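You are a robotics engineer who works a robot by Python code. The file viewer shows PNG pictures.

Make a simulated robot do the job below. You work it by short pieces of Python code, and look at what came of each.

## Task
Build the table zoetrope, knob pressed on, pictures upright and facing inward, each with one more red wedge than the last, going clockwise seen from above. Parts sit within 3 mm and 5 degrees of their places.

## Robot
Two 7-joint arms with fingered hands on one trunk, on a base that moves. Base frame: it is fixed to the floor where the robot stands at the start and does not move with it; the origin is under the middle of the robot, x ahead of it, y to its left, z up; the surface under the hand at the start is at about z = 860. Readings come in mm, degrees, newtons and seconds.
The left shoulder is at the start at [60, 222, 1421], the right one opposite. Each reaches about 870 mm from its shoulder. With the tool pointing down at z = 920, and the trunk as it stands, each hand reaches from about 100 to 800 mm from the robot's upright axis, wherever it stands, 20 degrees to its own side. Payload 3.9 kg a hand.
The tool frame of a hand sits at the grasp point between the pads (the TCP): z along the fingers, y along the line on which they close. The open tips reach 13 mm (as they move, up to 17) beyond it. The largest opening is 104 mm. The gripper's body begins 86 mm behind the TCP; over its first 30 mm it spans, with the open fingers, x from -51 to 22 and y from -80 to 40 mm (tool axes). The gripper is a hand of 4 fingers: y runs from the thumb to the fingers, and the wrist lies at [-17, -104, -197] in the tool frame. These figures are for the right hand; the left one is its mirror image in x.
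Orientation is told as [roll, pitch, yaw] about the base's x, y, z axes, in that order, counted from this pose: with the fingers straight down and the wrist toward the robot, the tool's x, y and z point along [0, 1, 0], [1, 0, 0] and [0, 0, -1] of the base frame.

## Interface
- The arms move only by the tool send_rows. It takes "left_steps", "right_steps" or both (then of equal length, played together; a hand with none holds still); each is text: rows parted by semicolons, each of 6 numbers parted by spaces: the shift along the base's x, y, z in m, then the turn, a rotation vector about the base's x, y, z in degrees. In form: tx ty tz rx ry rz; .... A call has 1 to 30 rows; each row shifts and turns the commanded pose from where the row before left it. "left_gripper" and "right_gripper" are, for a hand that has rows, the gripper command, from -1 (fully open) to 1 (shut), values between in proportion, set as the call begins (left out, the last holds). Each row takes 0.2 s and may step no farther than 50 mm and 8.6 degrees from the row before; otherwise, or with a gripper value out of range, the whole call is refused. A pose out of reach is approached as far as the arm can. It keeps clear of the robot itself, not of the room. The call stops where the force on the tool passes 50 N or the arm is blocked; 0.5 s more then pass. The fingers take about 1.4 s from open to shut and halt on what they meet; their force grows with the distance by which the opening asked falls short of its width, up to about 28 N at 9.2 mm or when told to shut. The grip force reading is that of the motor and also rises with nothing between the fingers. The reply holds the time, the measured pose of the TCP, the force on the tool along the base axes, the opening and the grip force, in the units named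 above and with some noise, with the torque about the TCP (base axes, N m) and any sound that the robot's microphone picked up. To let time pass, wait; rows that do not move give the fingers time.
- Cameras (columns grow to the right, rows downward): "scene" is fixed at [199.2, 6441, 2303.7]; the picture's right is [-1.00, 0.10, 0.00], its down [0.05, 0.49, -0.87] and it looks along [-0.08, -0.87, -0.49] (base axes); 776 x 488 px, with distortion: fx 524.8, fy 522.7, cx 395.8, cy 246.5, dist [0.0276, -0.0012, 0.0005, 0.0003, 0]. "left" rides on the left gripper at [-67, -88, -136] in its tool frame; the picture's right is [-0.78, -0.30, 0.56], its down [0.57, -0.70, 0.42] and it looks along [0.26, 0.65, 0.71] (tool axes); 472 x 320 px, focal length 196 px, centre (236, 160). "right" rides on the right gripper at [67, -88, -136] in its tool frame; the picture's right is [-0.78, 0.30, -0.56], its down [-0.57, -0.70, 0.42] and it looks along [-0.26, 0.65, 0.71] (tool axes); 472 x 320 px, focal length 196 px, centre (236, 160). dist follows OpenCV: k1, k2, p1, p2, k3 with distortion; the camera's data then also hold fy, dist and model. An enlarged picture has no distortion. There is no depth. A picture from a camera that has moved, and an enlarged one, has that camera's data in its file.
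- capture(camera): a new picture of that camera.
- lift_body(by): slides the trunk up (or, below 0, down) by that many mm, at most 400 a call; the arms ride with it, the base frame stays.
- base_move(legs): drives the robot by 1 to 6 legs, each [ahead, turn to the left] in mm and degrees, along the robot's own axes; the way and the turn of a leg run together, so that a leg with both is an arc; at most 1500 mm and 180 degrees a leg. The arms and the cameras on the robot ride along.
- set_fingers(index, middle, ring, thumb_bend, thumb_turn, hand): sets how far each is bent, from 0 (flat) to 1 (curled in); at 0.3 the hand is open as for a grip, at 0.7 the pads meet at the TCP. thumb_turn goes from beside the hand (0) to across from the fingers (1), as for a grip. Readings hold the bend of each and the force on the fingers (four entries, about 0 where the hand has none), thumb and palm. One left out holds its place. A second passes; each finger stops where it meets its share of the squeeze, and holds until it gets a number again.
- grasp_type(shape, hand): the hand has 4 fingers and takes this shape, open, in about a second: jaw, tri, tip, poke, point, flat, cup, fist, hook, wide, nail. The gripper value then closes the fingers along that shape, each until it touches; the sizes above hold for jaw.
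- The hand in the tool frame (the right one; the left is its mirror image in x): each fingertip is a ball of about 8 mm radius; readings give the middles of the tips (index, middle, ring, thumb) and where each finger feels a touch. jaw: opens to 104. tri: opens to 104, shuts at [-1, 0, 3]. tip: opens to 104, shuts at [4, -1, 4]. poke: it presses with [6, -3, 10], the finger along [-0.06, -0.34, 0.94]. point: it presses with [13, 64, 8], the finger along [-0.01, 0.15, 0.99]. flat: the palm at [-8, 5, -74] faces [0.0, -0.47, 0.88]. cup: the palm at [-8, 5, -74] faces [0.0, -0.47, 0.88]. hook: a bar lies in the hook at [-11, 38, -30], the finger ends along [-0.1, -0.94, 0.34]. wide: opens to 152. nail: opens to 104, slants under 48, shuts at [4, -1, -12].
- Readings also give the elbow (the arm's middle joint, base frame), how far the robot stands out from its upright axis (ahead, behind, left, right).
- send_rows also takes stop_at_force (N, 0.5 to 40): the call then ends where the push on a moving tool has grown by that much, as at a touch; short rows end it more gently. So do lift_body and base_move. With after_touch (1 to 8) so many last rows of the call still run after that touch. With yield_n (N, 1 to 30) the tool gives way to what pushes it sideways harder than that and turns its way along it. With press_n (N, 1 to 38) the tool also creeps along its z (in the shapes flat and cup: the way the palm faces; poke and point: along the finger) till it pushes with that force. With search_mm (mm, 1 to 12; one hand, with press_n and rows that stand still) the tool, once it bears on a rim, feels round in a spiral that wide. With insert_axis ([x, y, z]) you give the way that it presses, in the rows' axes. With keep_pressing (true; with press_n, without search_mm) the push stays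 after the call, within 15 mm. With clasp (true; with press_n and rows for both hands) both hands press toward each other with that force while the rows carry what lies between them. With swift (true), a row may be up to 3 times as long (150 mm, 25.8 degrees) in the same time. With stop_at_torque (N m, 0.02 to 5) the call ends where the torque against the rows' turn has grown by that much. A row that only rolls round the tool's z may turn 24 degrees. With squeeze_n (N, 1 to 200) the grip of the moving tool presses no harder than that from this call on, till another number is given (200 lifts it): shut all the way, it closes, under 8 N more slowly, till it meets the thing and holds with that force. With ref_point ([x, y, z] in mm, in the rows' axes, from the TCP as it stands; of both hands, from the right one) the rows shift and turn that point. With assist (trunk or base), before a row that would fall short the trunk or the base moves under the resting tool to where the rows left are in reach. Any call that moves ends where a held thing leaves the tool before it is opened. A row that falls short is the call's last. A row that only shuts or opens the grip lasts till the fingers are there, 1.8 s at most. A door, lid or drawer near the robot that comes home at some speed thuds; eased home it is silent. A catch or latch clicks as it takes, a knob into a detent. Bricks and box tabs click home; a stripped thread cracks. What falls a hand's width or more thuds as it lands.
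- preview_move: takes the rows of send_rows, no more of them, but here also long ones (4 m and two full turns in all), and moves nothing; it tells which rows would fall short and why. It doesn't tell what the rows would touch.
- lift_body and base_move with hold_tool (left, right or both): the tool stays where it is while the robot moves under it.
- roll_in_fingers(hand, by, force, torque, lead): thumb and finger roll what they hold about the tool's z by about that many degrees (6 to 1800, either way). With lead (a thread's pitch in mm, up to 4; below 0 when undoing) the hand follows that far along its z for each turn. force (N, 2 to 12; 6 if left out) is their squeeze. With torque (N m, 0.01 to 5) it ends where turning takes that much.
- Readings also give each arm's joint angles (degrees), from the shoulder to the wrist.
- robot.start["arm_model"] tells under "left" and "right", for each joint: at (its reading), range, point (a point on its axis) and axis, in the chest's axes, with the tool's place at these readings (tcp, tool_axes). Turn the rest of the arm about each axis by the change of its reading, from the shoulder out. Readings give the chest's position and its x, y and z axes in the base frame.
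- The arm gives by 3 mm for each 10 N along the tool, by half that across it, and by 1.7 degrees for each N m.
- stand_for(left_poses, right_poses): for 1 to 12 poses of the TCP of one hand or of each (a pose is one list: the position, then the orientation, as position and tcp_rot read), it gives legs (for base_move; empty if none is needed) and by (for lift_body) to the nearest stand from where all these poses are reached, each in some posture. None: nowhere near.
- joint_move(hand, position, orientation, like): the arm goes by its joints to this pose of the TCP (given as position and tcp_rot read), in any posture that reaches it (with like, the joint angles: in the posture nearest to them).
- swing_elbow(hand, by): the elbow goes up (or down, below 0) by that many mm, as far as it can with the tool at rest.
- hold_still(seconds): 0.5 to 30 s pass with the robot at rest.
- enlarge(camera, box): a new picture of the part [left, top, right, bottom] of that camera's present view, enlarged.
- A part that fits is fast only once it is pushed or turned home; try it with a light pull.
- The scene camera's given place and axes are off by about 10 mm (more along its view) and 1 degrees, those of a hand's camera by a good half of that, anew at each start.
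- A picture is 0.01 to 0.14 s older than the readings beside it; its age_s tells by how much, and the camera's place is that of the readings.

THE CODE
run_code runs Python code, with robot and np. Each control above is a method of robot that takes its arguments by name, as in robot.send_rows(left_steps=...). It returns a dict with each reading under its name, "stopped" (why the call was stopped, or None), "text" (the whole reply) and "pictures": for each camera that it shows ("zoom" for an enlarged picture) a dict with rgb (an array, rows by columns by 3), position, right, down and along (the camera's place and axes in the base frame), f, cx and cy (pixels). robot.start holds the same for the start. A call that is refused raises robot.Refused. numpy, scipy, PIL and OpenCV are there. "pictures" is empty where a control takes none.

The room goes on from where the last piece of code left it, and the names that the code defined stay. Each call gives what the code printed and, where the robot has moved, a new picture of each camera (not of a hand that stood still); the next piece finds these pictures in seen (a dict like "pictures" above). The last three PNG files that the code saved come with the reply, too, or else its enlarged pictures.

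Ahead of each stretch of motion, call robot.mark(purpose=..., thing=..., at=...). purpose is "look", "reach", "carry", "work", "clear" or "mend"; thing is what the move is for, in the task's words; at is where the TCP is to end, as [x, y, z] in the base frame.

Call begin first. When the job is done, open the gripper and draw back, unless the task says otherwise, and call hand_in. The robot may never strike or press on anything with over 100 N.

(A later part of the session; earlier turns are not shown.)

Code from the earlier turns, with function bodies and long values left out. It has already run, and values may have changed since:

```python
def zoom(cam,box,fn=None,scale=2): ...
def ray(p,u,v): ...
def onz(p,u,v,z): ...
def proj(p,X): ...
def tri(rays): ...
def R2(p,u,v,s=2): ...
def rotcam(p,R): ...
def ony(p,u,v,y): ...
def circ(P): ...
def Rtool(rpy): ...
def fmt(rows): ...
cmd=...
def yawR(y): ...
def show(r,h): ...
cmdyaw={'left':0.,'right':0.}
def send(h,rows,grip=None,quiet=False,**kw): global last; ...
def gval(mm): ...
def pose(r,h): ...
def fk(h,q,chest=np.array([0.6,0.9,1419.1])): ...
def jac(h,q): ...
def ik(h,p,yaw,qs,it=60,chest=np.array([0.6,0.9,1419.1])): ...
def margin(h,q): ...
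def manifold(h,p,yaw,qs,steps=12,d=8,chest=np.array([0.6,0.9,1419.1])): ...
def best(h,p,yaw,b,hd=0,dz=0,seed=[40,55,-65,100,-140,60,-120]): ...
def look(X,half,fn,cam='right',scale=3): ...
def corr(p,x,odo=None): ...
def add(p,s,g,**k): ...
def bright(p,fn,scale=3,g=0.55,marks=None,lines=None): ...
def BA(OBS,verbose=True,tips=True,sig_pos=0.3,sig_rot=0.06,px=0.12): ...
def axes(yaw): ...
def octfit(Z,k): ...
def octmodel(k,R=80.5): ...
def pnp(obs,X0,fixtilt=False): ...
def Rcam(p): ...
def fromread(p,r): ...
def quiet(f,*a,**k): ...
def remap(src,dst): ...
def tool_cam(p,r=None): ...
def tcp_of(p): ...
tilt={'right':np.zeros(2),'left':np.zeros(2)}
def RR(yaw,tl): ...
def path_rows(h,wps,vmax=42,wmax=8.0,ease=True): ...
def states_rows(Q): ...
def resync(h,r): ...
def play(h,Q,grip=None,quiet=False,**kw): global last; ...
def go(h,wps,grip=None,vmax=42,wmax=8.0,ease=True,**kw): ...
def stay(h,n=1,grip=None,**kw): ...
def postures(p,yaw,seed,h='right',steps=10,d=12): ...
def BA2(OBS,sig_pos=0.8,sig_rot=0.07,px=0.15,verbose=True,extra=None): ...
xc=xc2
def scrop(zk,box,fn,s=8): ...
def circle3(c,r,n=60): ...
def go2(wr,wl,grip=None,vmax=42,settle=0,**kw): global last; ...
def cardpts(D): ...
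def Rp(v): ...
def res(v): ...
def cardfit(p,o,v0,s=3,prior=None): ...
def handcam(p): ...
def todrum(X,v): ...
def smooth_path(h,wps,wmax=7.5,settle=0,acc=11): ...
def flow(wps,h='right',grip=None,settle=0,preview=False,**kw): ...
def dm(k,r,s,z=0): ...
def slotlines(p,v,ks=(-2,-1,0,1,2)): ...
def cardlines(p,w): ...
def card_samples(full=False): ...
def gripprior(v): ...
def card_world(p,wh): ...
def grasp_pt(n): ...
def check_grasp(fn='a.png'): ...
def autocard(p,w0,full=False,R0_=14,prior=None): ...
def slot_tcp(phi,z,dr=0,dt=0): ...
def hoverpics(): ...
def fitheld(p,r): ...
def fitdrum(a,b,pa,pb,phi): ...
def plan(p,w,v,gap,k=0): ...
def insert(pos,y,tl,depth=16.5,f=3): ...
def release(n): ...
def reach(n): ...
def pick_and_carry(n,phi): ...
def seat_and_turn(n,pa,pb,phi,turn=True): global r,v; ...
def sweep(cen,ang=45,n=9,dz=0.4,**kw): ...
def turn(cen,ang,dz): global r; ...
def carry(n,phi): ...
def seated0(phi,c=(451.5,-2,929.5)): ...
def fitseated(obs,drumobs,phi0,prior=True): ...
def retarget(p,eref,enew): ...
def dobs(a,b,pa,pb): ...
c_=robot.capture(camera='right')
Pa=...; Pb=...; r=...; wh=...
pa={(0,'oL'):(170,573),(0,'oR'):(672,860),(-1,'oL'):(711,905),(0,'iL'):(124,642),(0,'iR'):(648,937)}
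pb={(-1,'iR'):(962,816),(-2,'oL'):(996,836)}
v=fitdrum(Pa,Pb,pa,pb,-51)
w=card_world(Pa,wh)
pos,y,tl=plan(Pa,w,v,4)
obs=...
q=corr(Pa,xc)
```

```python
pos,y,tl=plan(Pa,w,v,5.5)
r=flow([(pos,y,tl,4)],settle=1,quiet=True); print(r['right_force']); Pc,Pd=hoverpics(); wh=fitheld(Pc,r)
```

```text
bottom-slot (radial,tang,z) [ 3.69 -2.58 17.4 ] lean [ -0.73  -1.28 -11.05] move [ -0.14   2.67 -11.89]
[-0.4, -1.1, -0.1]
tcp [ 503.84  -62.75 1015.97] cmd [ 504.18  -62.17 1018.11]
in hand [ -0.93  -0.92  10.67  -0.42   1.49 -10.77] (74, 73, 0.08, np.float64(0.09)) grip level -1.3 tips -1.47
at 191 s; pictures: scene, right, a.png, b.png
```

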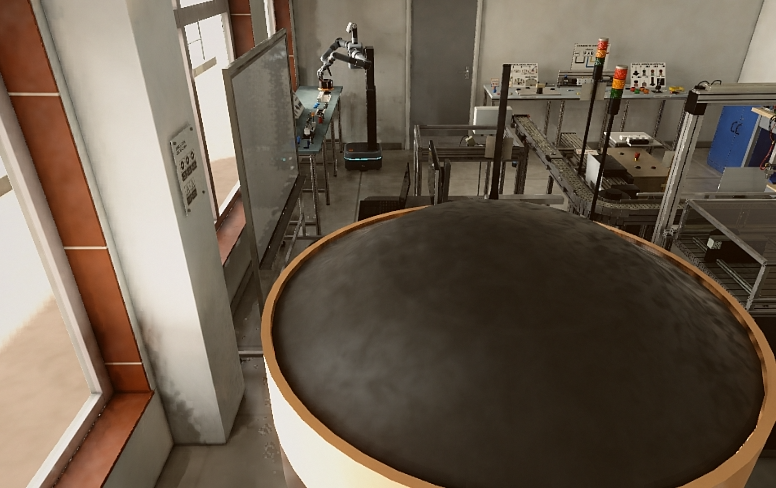

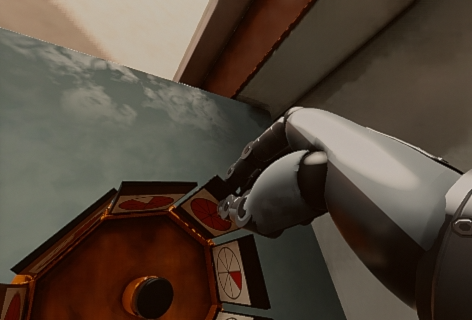

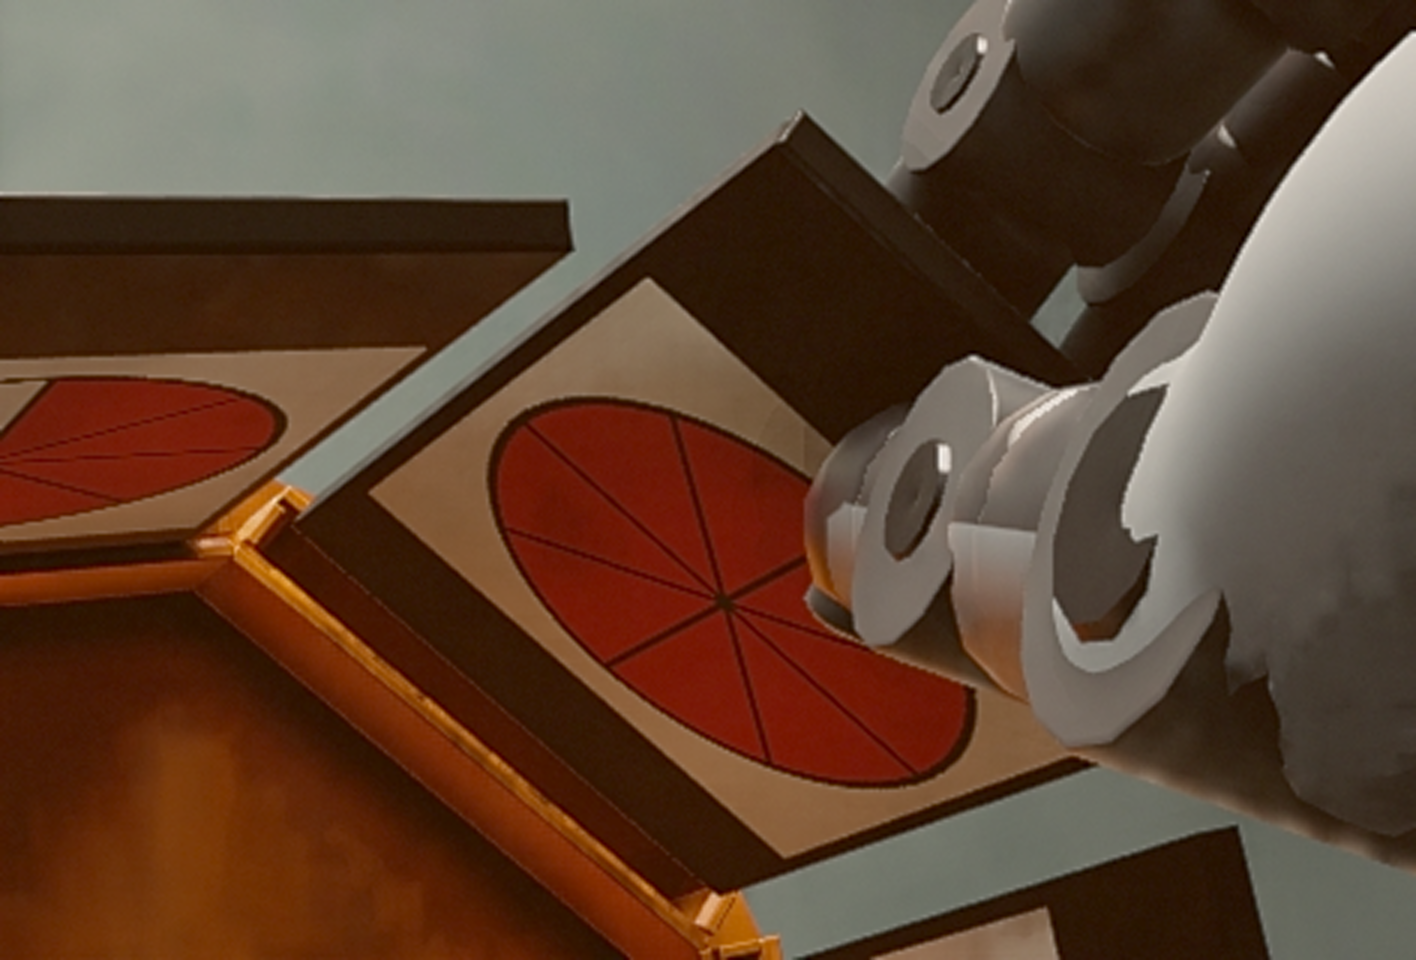

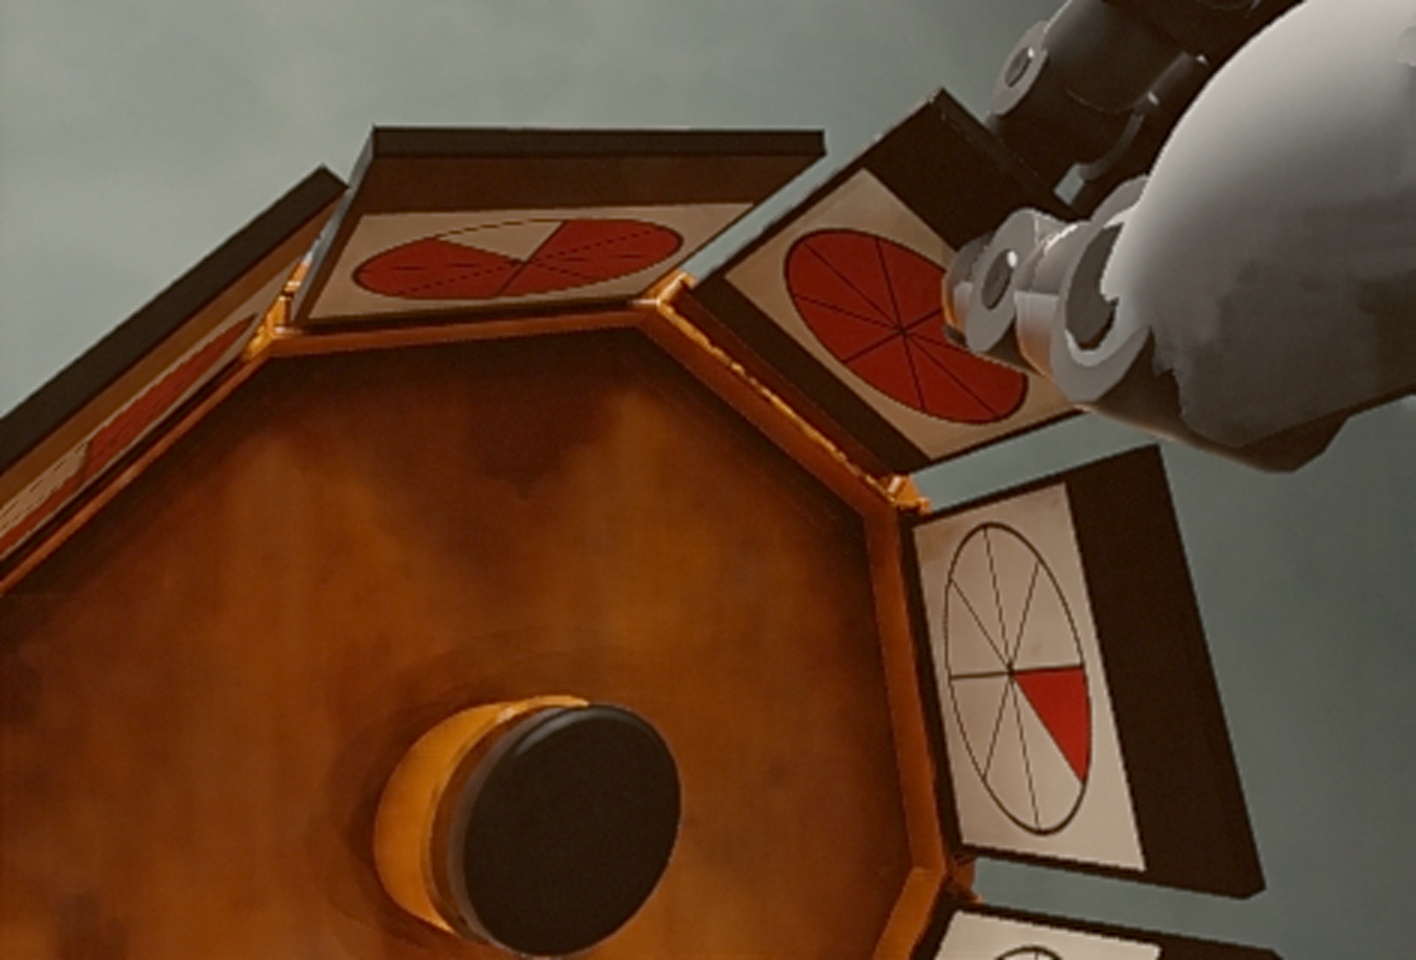

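```python
pa={(0,'oL'):(284,481),(-1,'oL'):(779,936),(0,'iL'):(235,553),(0,'iR'):(703,955)};pb={(1,'iL'):(272,338),(-1,'iR'):(945,873),(-2,'oL'):(976,898)}
v=fitdrum(Pc,Pd,pa,pb,-51)
w=card_world(Pc,wh); pos,y,tl=plan(Pc,w,v,1); print(pos,y,tl)
q=corr(Pc,xc);bright(Pc,'a.png',g=0.7,lines=cardlines(q,w)+[proj(q,[Rp(v)@dm(0,*m)+v[:3] for m in((74,30.6),(74,-30.6),(82.3,-30.5),(82.3,30.5),(74,30.6))])])
p3=zoom('right',[0,185,199,320],None);q=corr(p3,xc);bright(p3,'b.png',g=0.6,marks=[proj(q,Rp(v)@dm(k,74,30.6)+v[:3])[0] for k in(0,1,2)])
```

```text
drum [451.98  -1.3  927.63  -0.12  -0.79 -50.57] max res px 0.52
bottom-slot (radial,tang,z) [ 1.68 -0.    4.47] lean [ 0.12 -0.13 -0.64] move [-0.82  1.27 -3.48]
[ 503.36  -60.9  1014.64] -39.55503304701142 [-0.45 -1.77]
at 191 s; pictures: a.png, b.png
```

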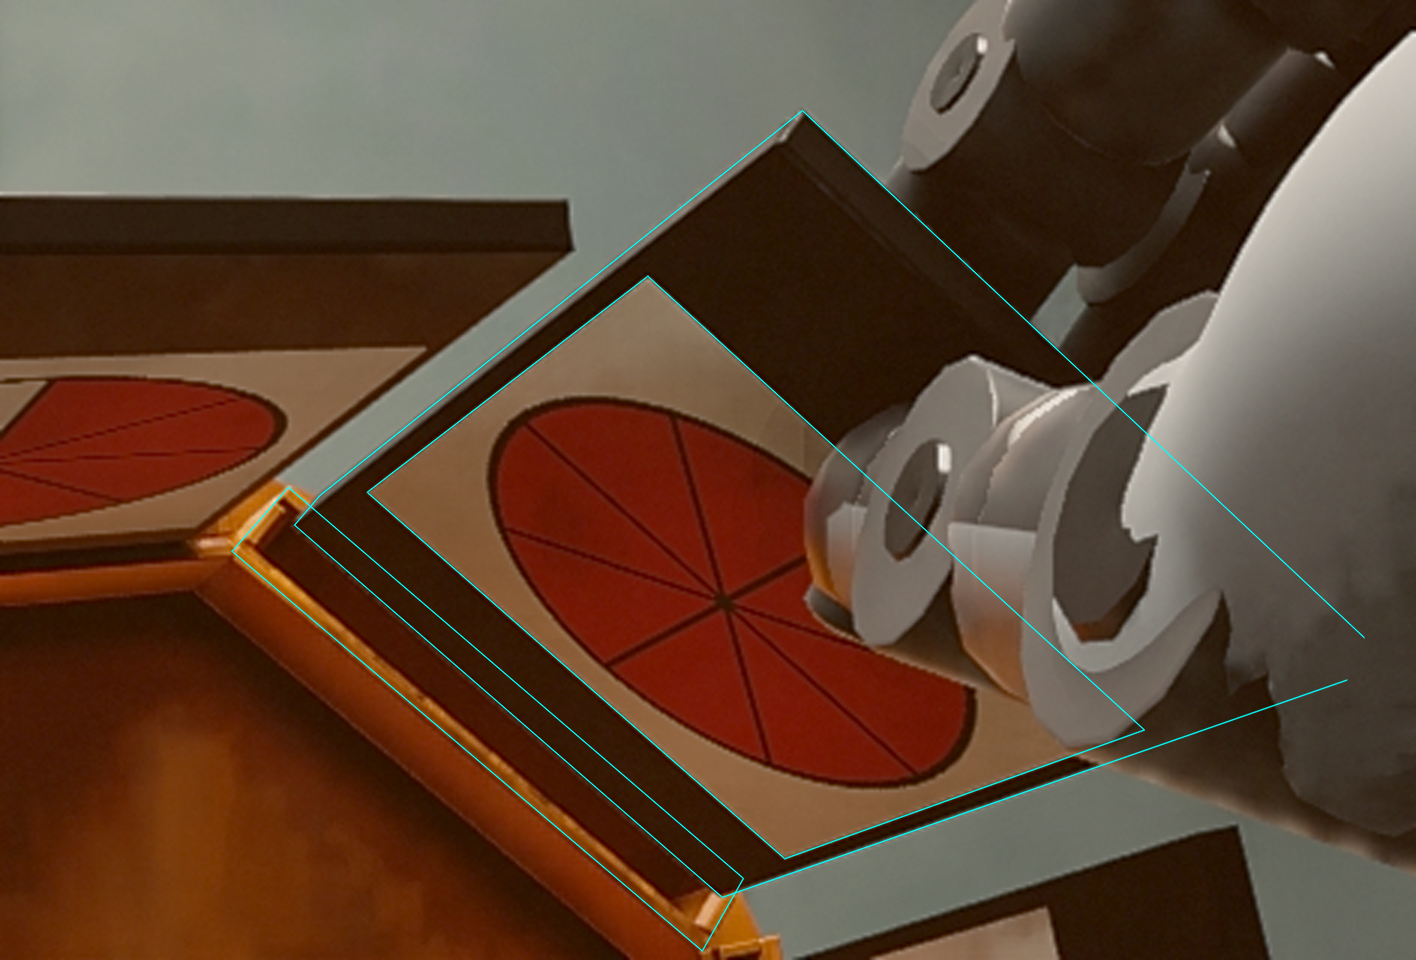

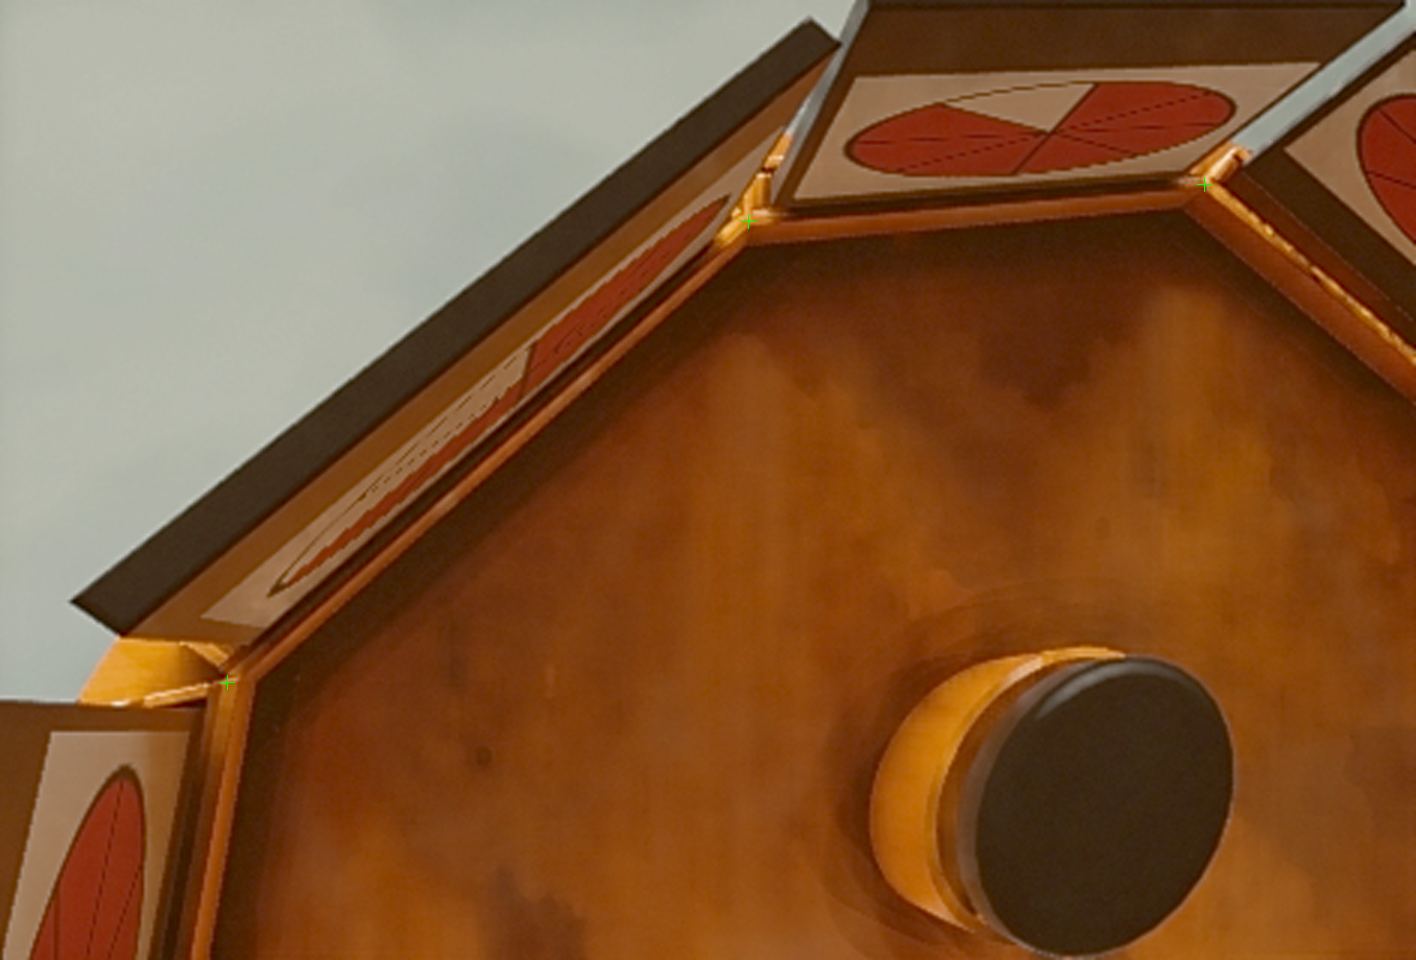

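```python
r=insert(pos,y,tl,depth=15.5)
p=zoom('right',[150,165,268,245],None); w=card_world(p,fitheld(p,r)); print(w, r['right_position'], cmd['right'][0]); bright(p,'a.png',g=0.7,scale=2)
Pd=zoom('right',[60,160,296,320],None);bright(Pd,'b.png',g=0.7)
```

```text
went below the lip by 13.5 force [0.0, 0.3, 1.2] | stopped in row 6 (right hand): the force on the tool changed
in hand [ -1.24  -1.02  10.96  -0.82   1.02 -10.56] (74, 73, 0.08, np.float64(0.09)) grip level -1.5 tips -1.55
[ 501.6   -61.04 1010.16   -0.57   -0.27  -50.49] [503.2, -62.3, 998.6] [ 503.36  -60.9  1000.11]
at 193 s; pictures: scene, right, a.png, b.png
```

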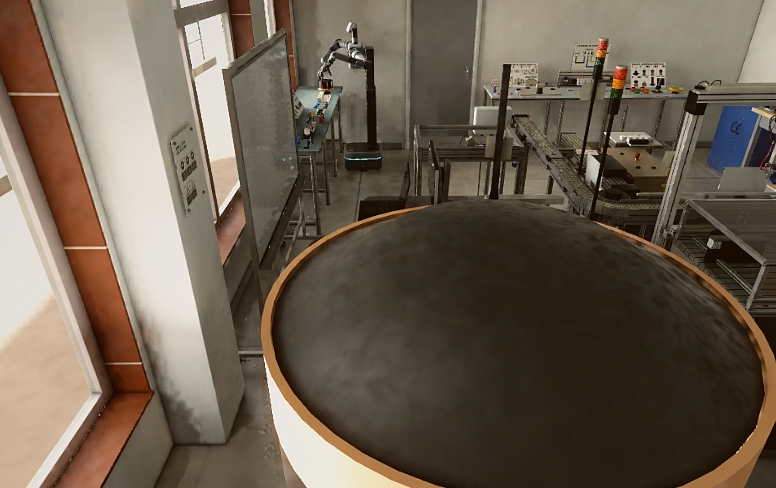

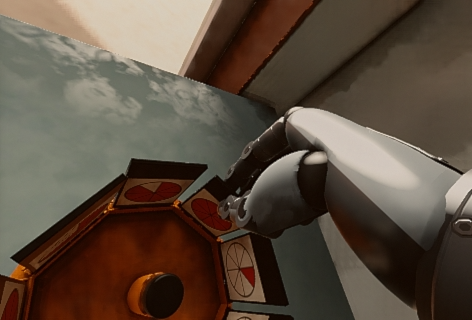

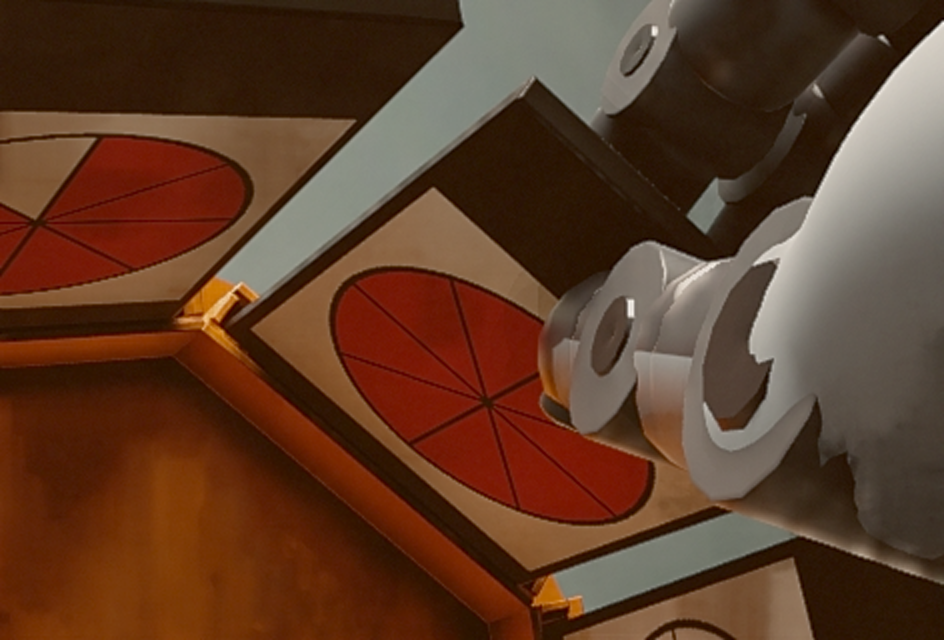

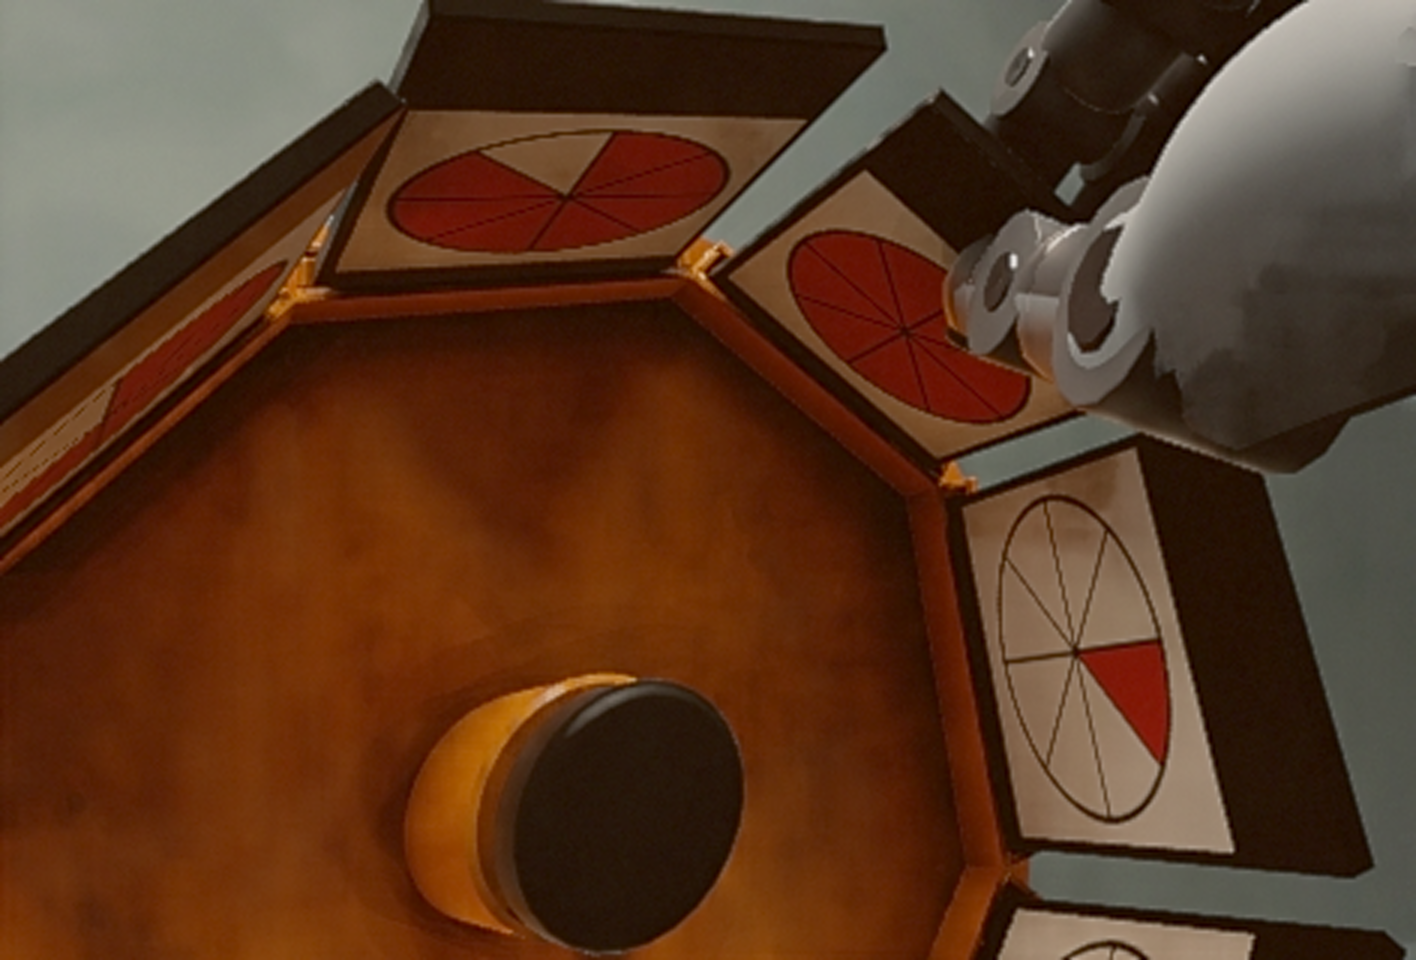

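```python
p0=robot.capture(camera='right')['pictures']['right']
e0=dict(right_position=cmd['right'][0],right_tcp_rot=RR(cmdyaw['right'],tilt['right']).as_euler('xyz',degrees=True))
ring=np.array([[452+R_*np.cos(a),-2+R_*np.sin(a),z] for a in np.radians(np.arange(0,360,22.5)) for R_,z in((90,1011),(86,929))])
for P,yw in(((440,-60,1160),-30),((420,-70,1160),-25),((420,-80,1170),-15),((400,-90,1170),-15),((430,-100,1170),-10),((440,-90,1150),-15),((410,-110,1180),-5)):
    q=retarget(p0,e0,dict(right_position=P,right_tcp_rot=[0,0,yw]));U=proj(q,ring)
    print(P,yw,'u',U[:,0].min().round(),U[:,0].max().round(),'v',U[:,1].min().round(),U[:,1].max().round(),'cam',np.round(q['position']))
```

```text
(440, -60, 1160) -30 u 36.0 199.0 v 158.0 308.0 cam [ 398.   42. 1295.]
(420, -70, 1160) -25 u 32.0 194.0 v 141.0 282.0 cam [ 370.   28. 1295.]
(420, -80, 1170) -15 u 35.0 190.0 v 137.0 268.0 cam [ 353.    8. 1305.]
(400, -90, 1170) -15 u 35.0 187.0 v 124.0 250.0 cam [ 333.   -2. 1305.]
(430, -100, 1170) -10 u 14.0 180.0 v 133.0 267.0 cam [ 356.  -18. 1305.]
(440, -90, 1150) -15 u 4.0 186.0 v 137.0 290.0 cam [ 373.   -2. 1285.]
(410, -110, 1180) -5 u 30.0 180.0 v 120.0 244.0 cam [ 329.  -35. 1315.]
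at 193 s; pictures: none, as the robot has not moved
```

```python
release(8)
c=cmd['right'][0].copy();y=cmdyaw['right']
robot.mark(purpose='clear',thing='zoetrope',at=[420,-80,1170])
wps=[(c+[0,0,30],y,None,14),(c+[-10,-2,80],y*0.8-3,tilt['right']*0.6,28),(np.array([420,-80,1170.]),-15,(0,0),32)]
flow(wps,preview=True)
r=flow(wps,grip=-1,settle=1)
Z=zoom('right',[10,128,225,274],None);bright(Z,'a.png',g=0.65)
```

```text
opened 29.2 [0.0, -0.4, -0.6] [502.5, -62.7, 998.1] [ 503.36  -60.9  1000.11]
10 rows every row is in reach
t 197.9 stopped None
  position [418.7, -79.5, 1171.4]
  tcp_rot [0.1, 0.2, -15.2]
  force [0.4, 0.2, 0.3]
  ft_torque [-0.01, 0.0, 0.0]
  opening 96.7
  grip_force 0.0
  finger forces [0.0, 0.0, 0.1, 0.1, 0.0, 0.0]
  fingertips [[12.5, 58.1, 2.8], [-10.8, 59.7, 4.8], [-29.8, -6.4, -53.6], [0.5, -59.3, 1.1]]
  joint angles [42.4, 130.2, -44.2, 143.9, -101.3, 46.0, -112.8]
  elbow [60.0, -244.2, 1523.6]
  ["right joints allow a turn about the tool's z of: [320.0, -20.0]", 'stops so far: 1']
at 199 s; pictures: scene, right, a.png
```

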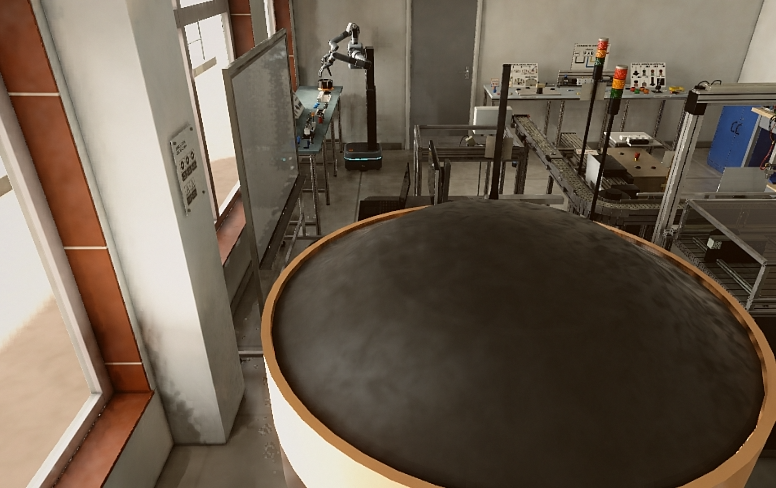

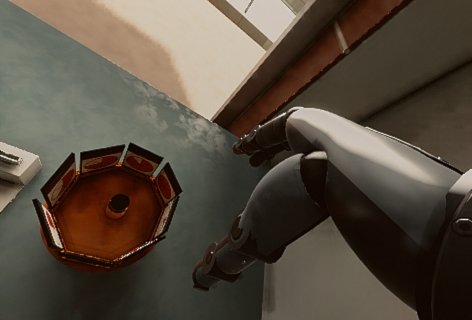

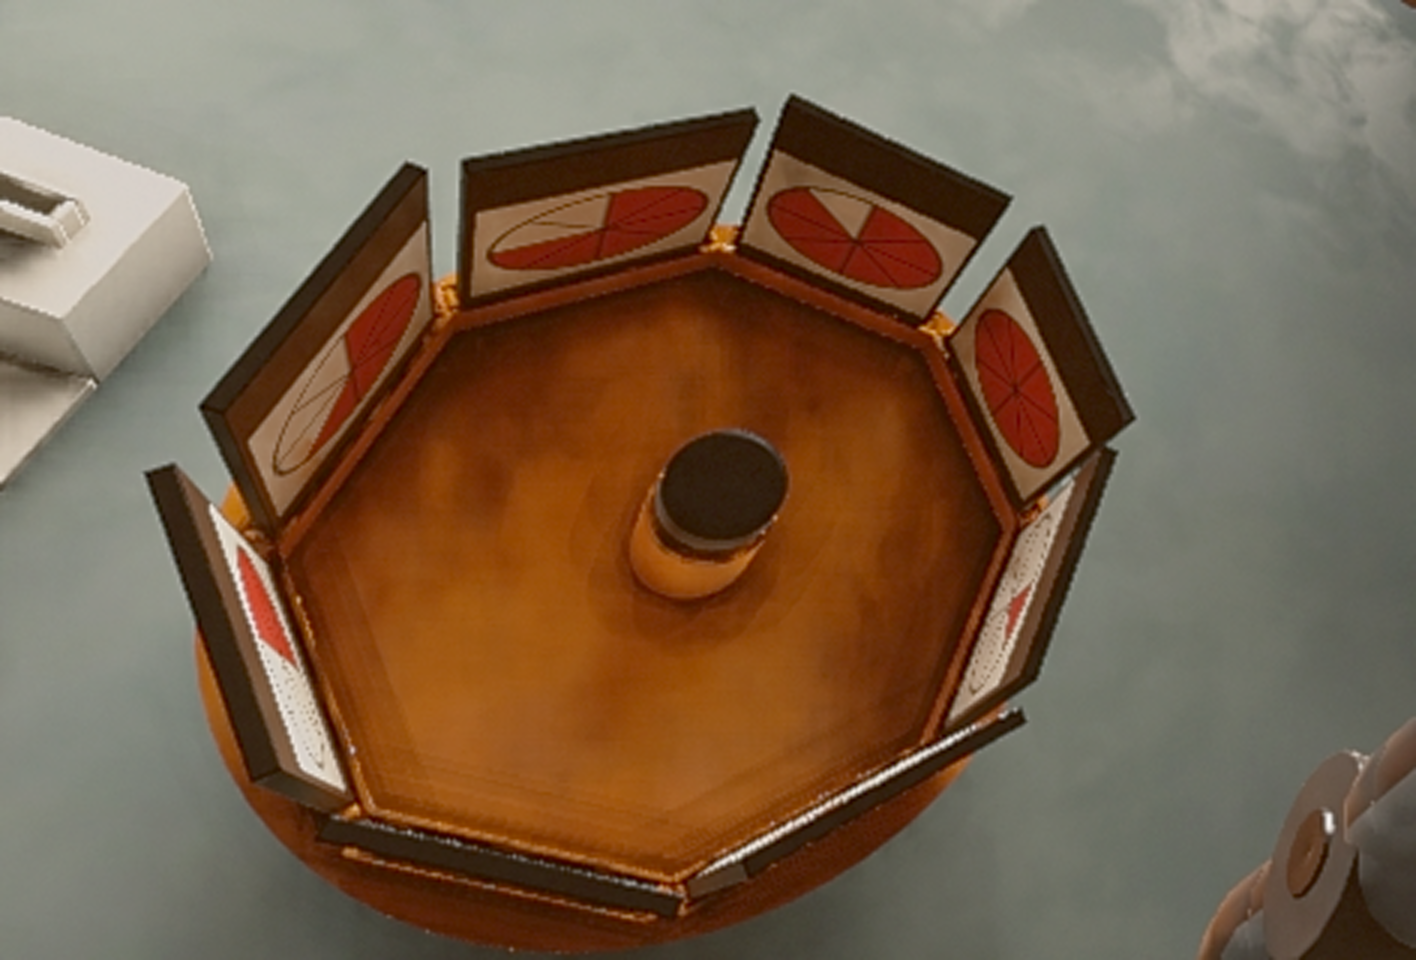

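```python
Z1=zoom('right',[26,136,144,216],None);bright(Z1,'a.png',g=0.6)
Z2=zoom('right',[86,136,204,216],None);bright(Z2,'b.png',g=0.6)
Z3=zoom('right',[20,192,138,272],None);bright(Z3,'c.png',g=0.6)
Z4=zoom('right',[86,192,204,272],None)
```

```text
at 204 s; pictures: a.png, b.png, c.png
```

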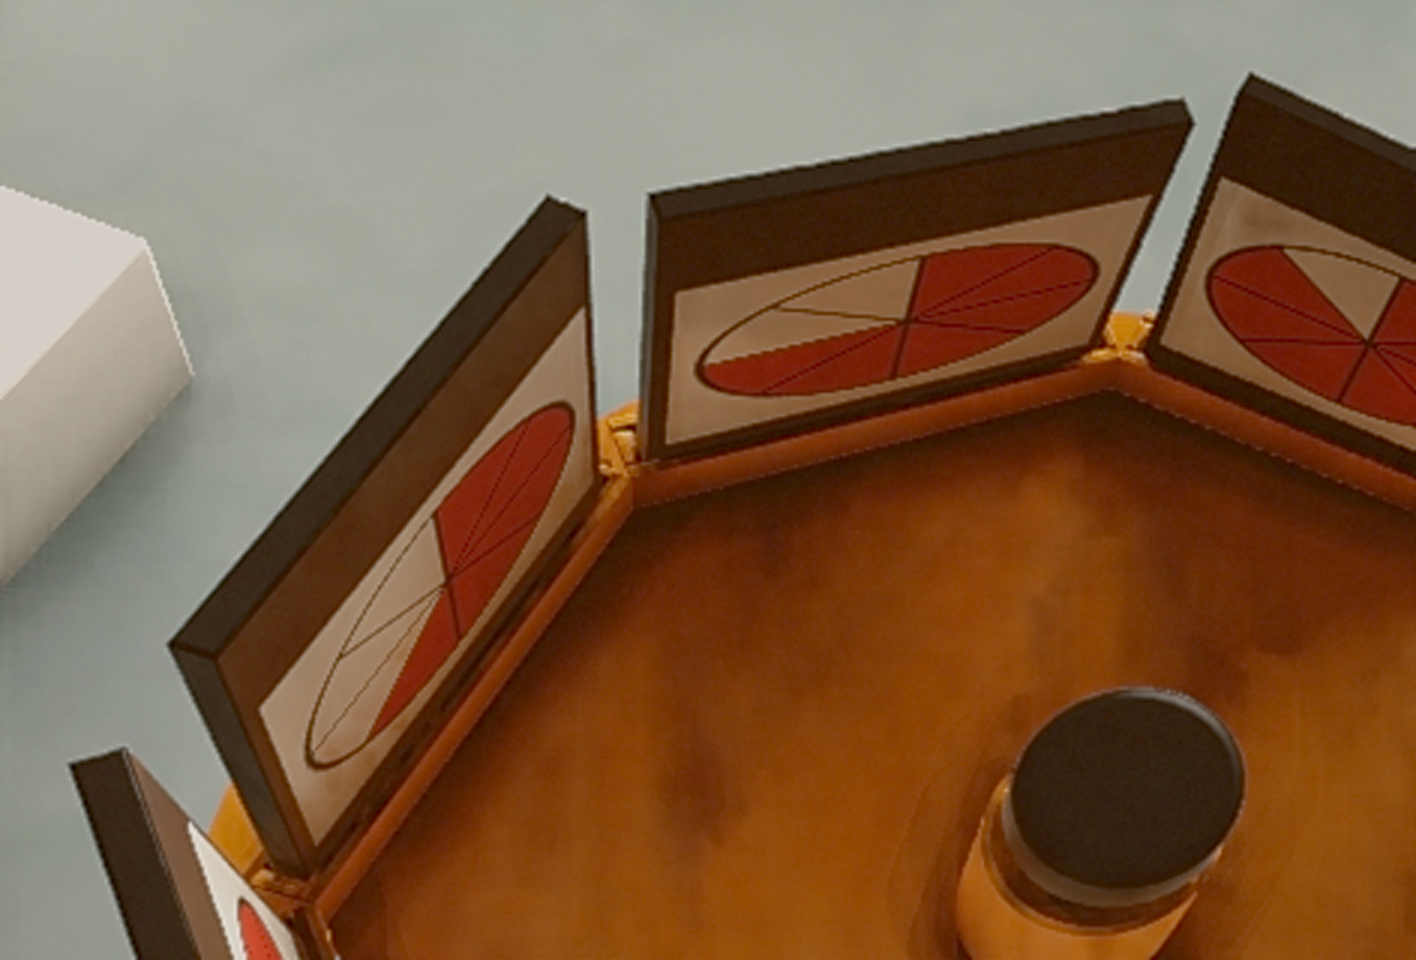

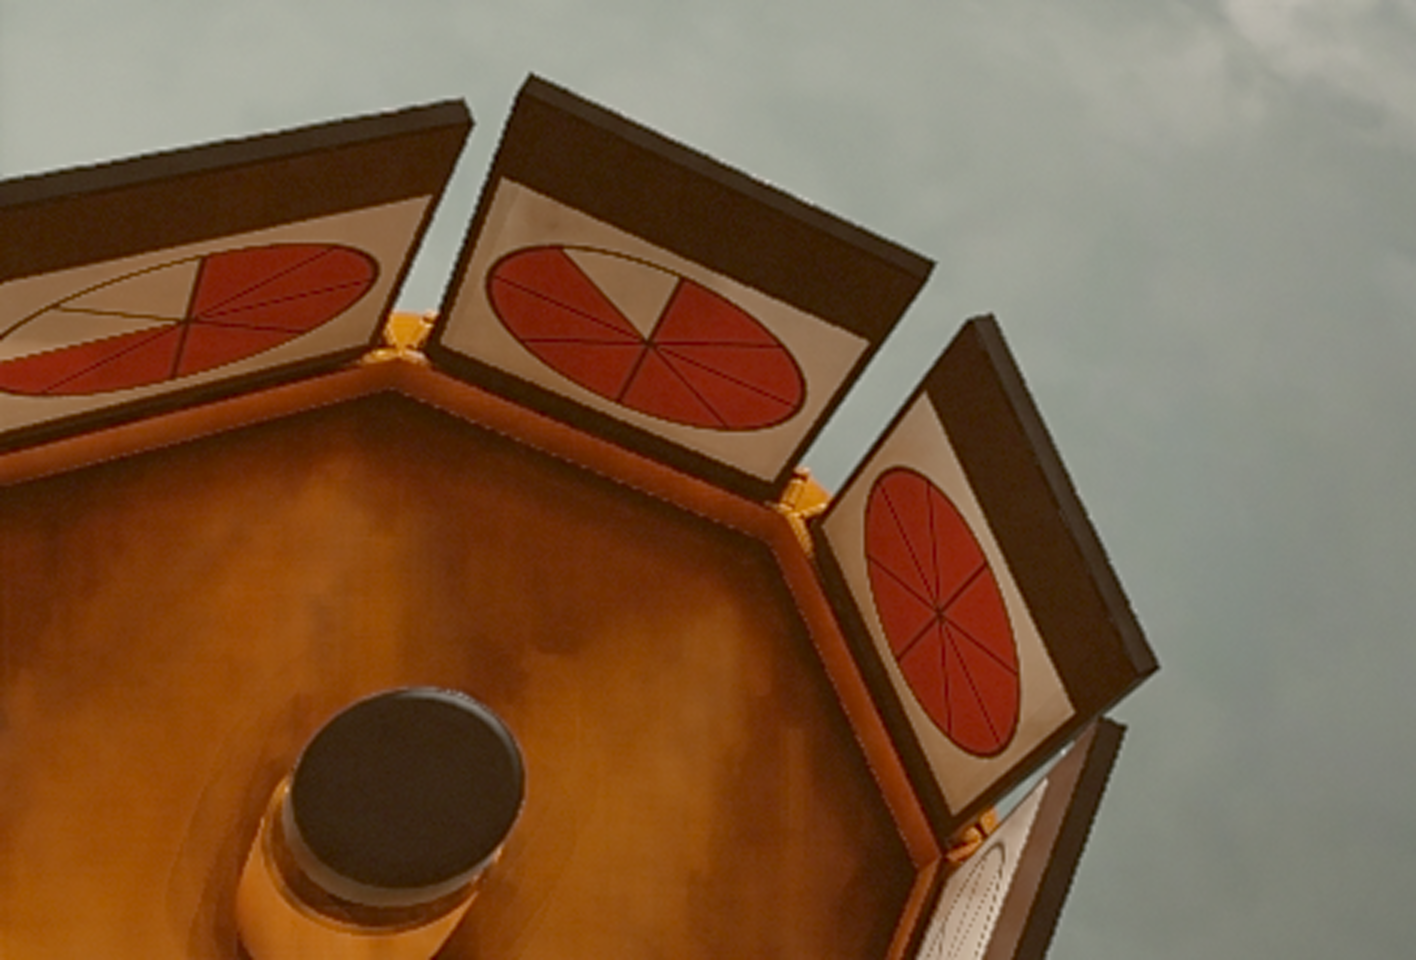

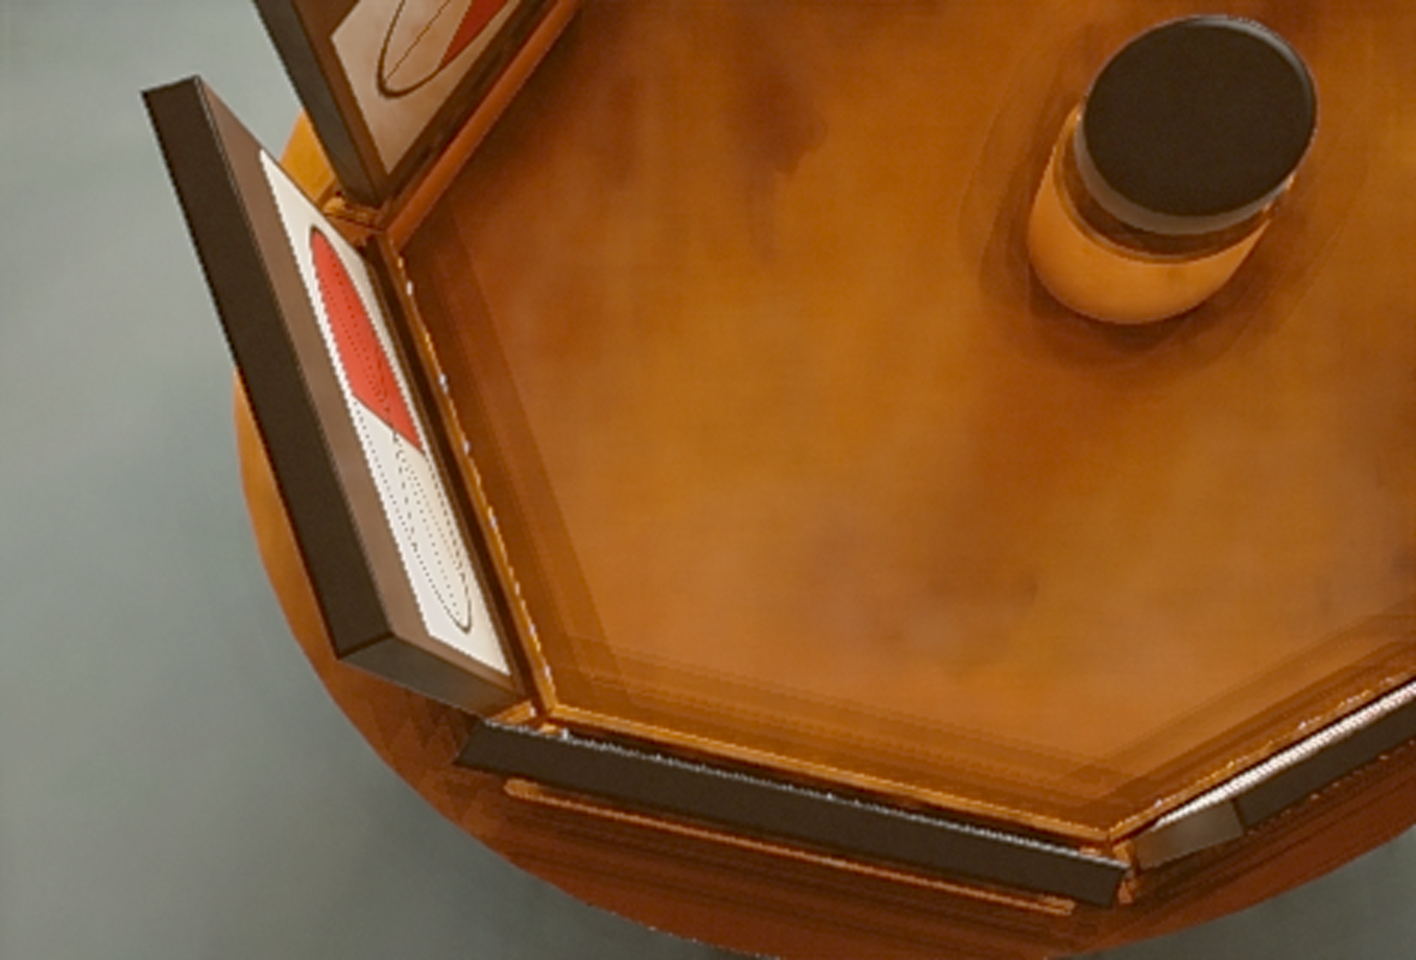

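```python
bright(Z4,'a.png',g=0.6)
Zk=zoom('right',[88,186,147,226],None);bright(Zk,'b.png',g=0.55,scale=2)
Zs=zoom('scene',[305,76,345,101],None);bright(Zs,'c.png',g=0.8,scale=1)
```

```text
at 207 s; pictures: a.png, b.png, c.png
```

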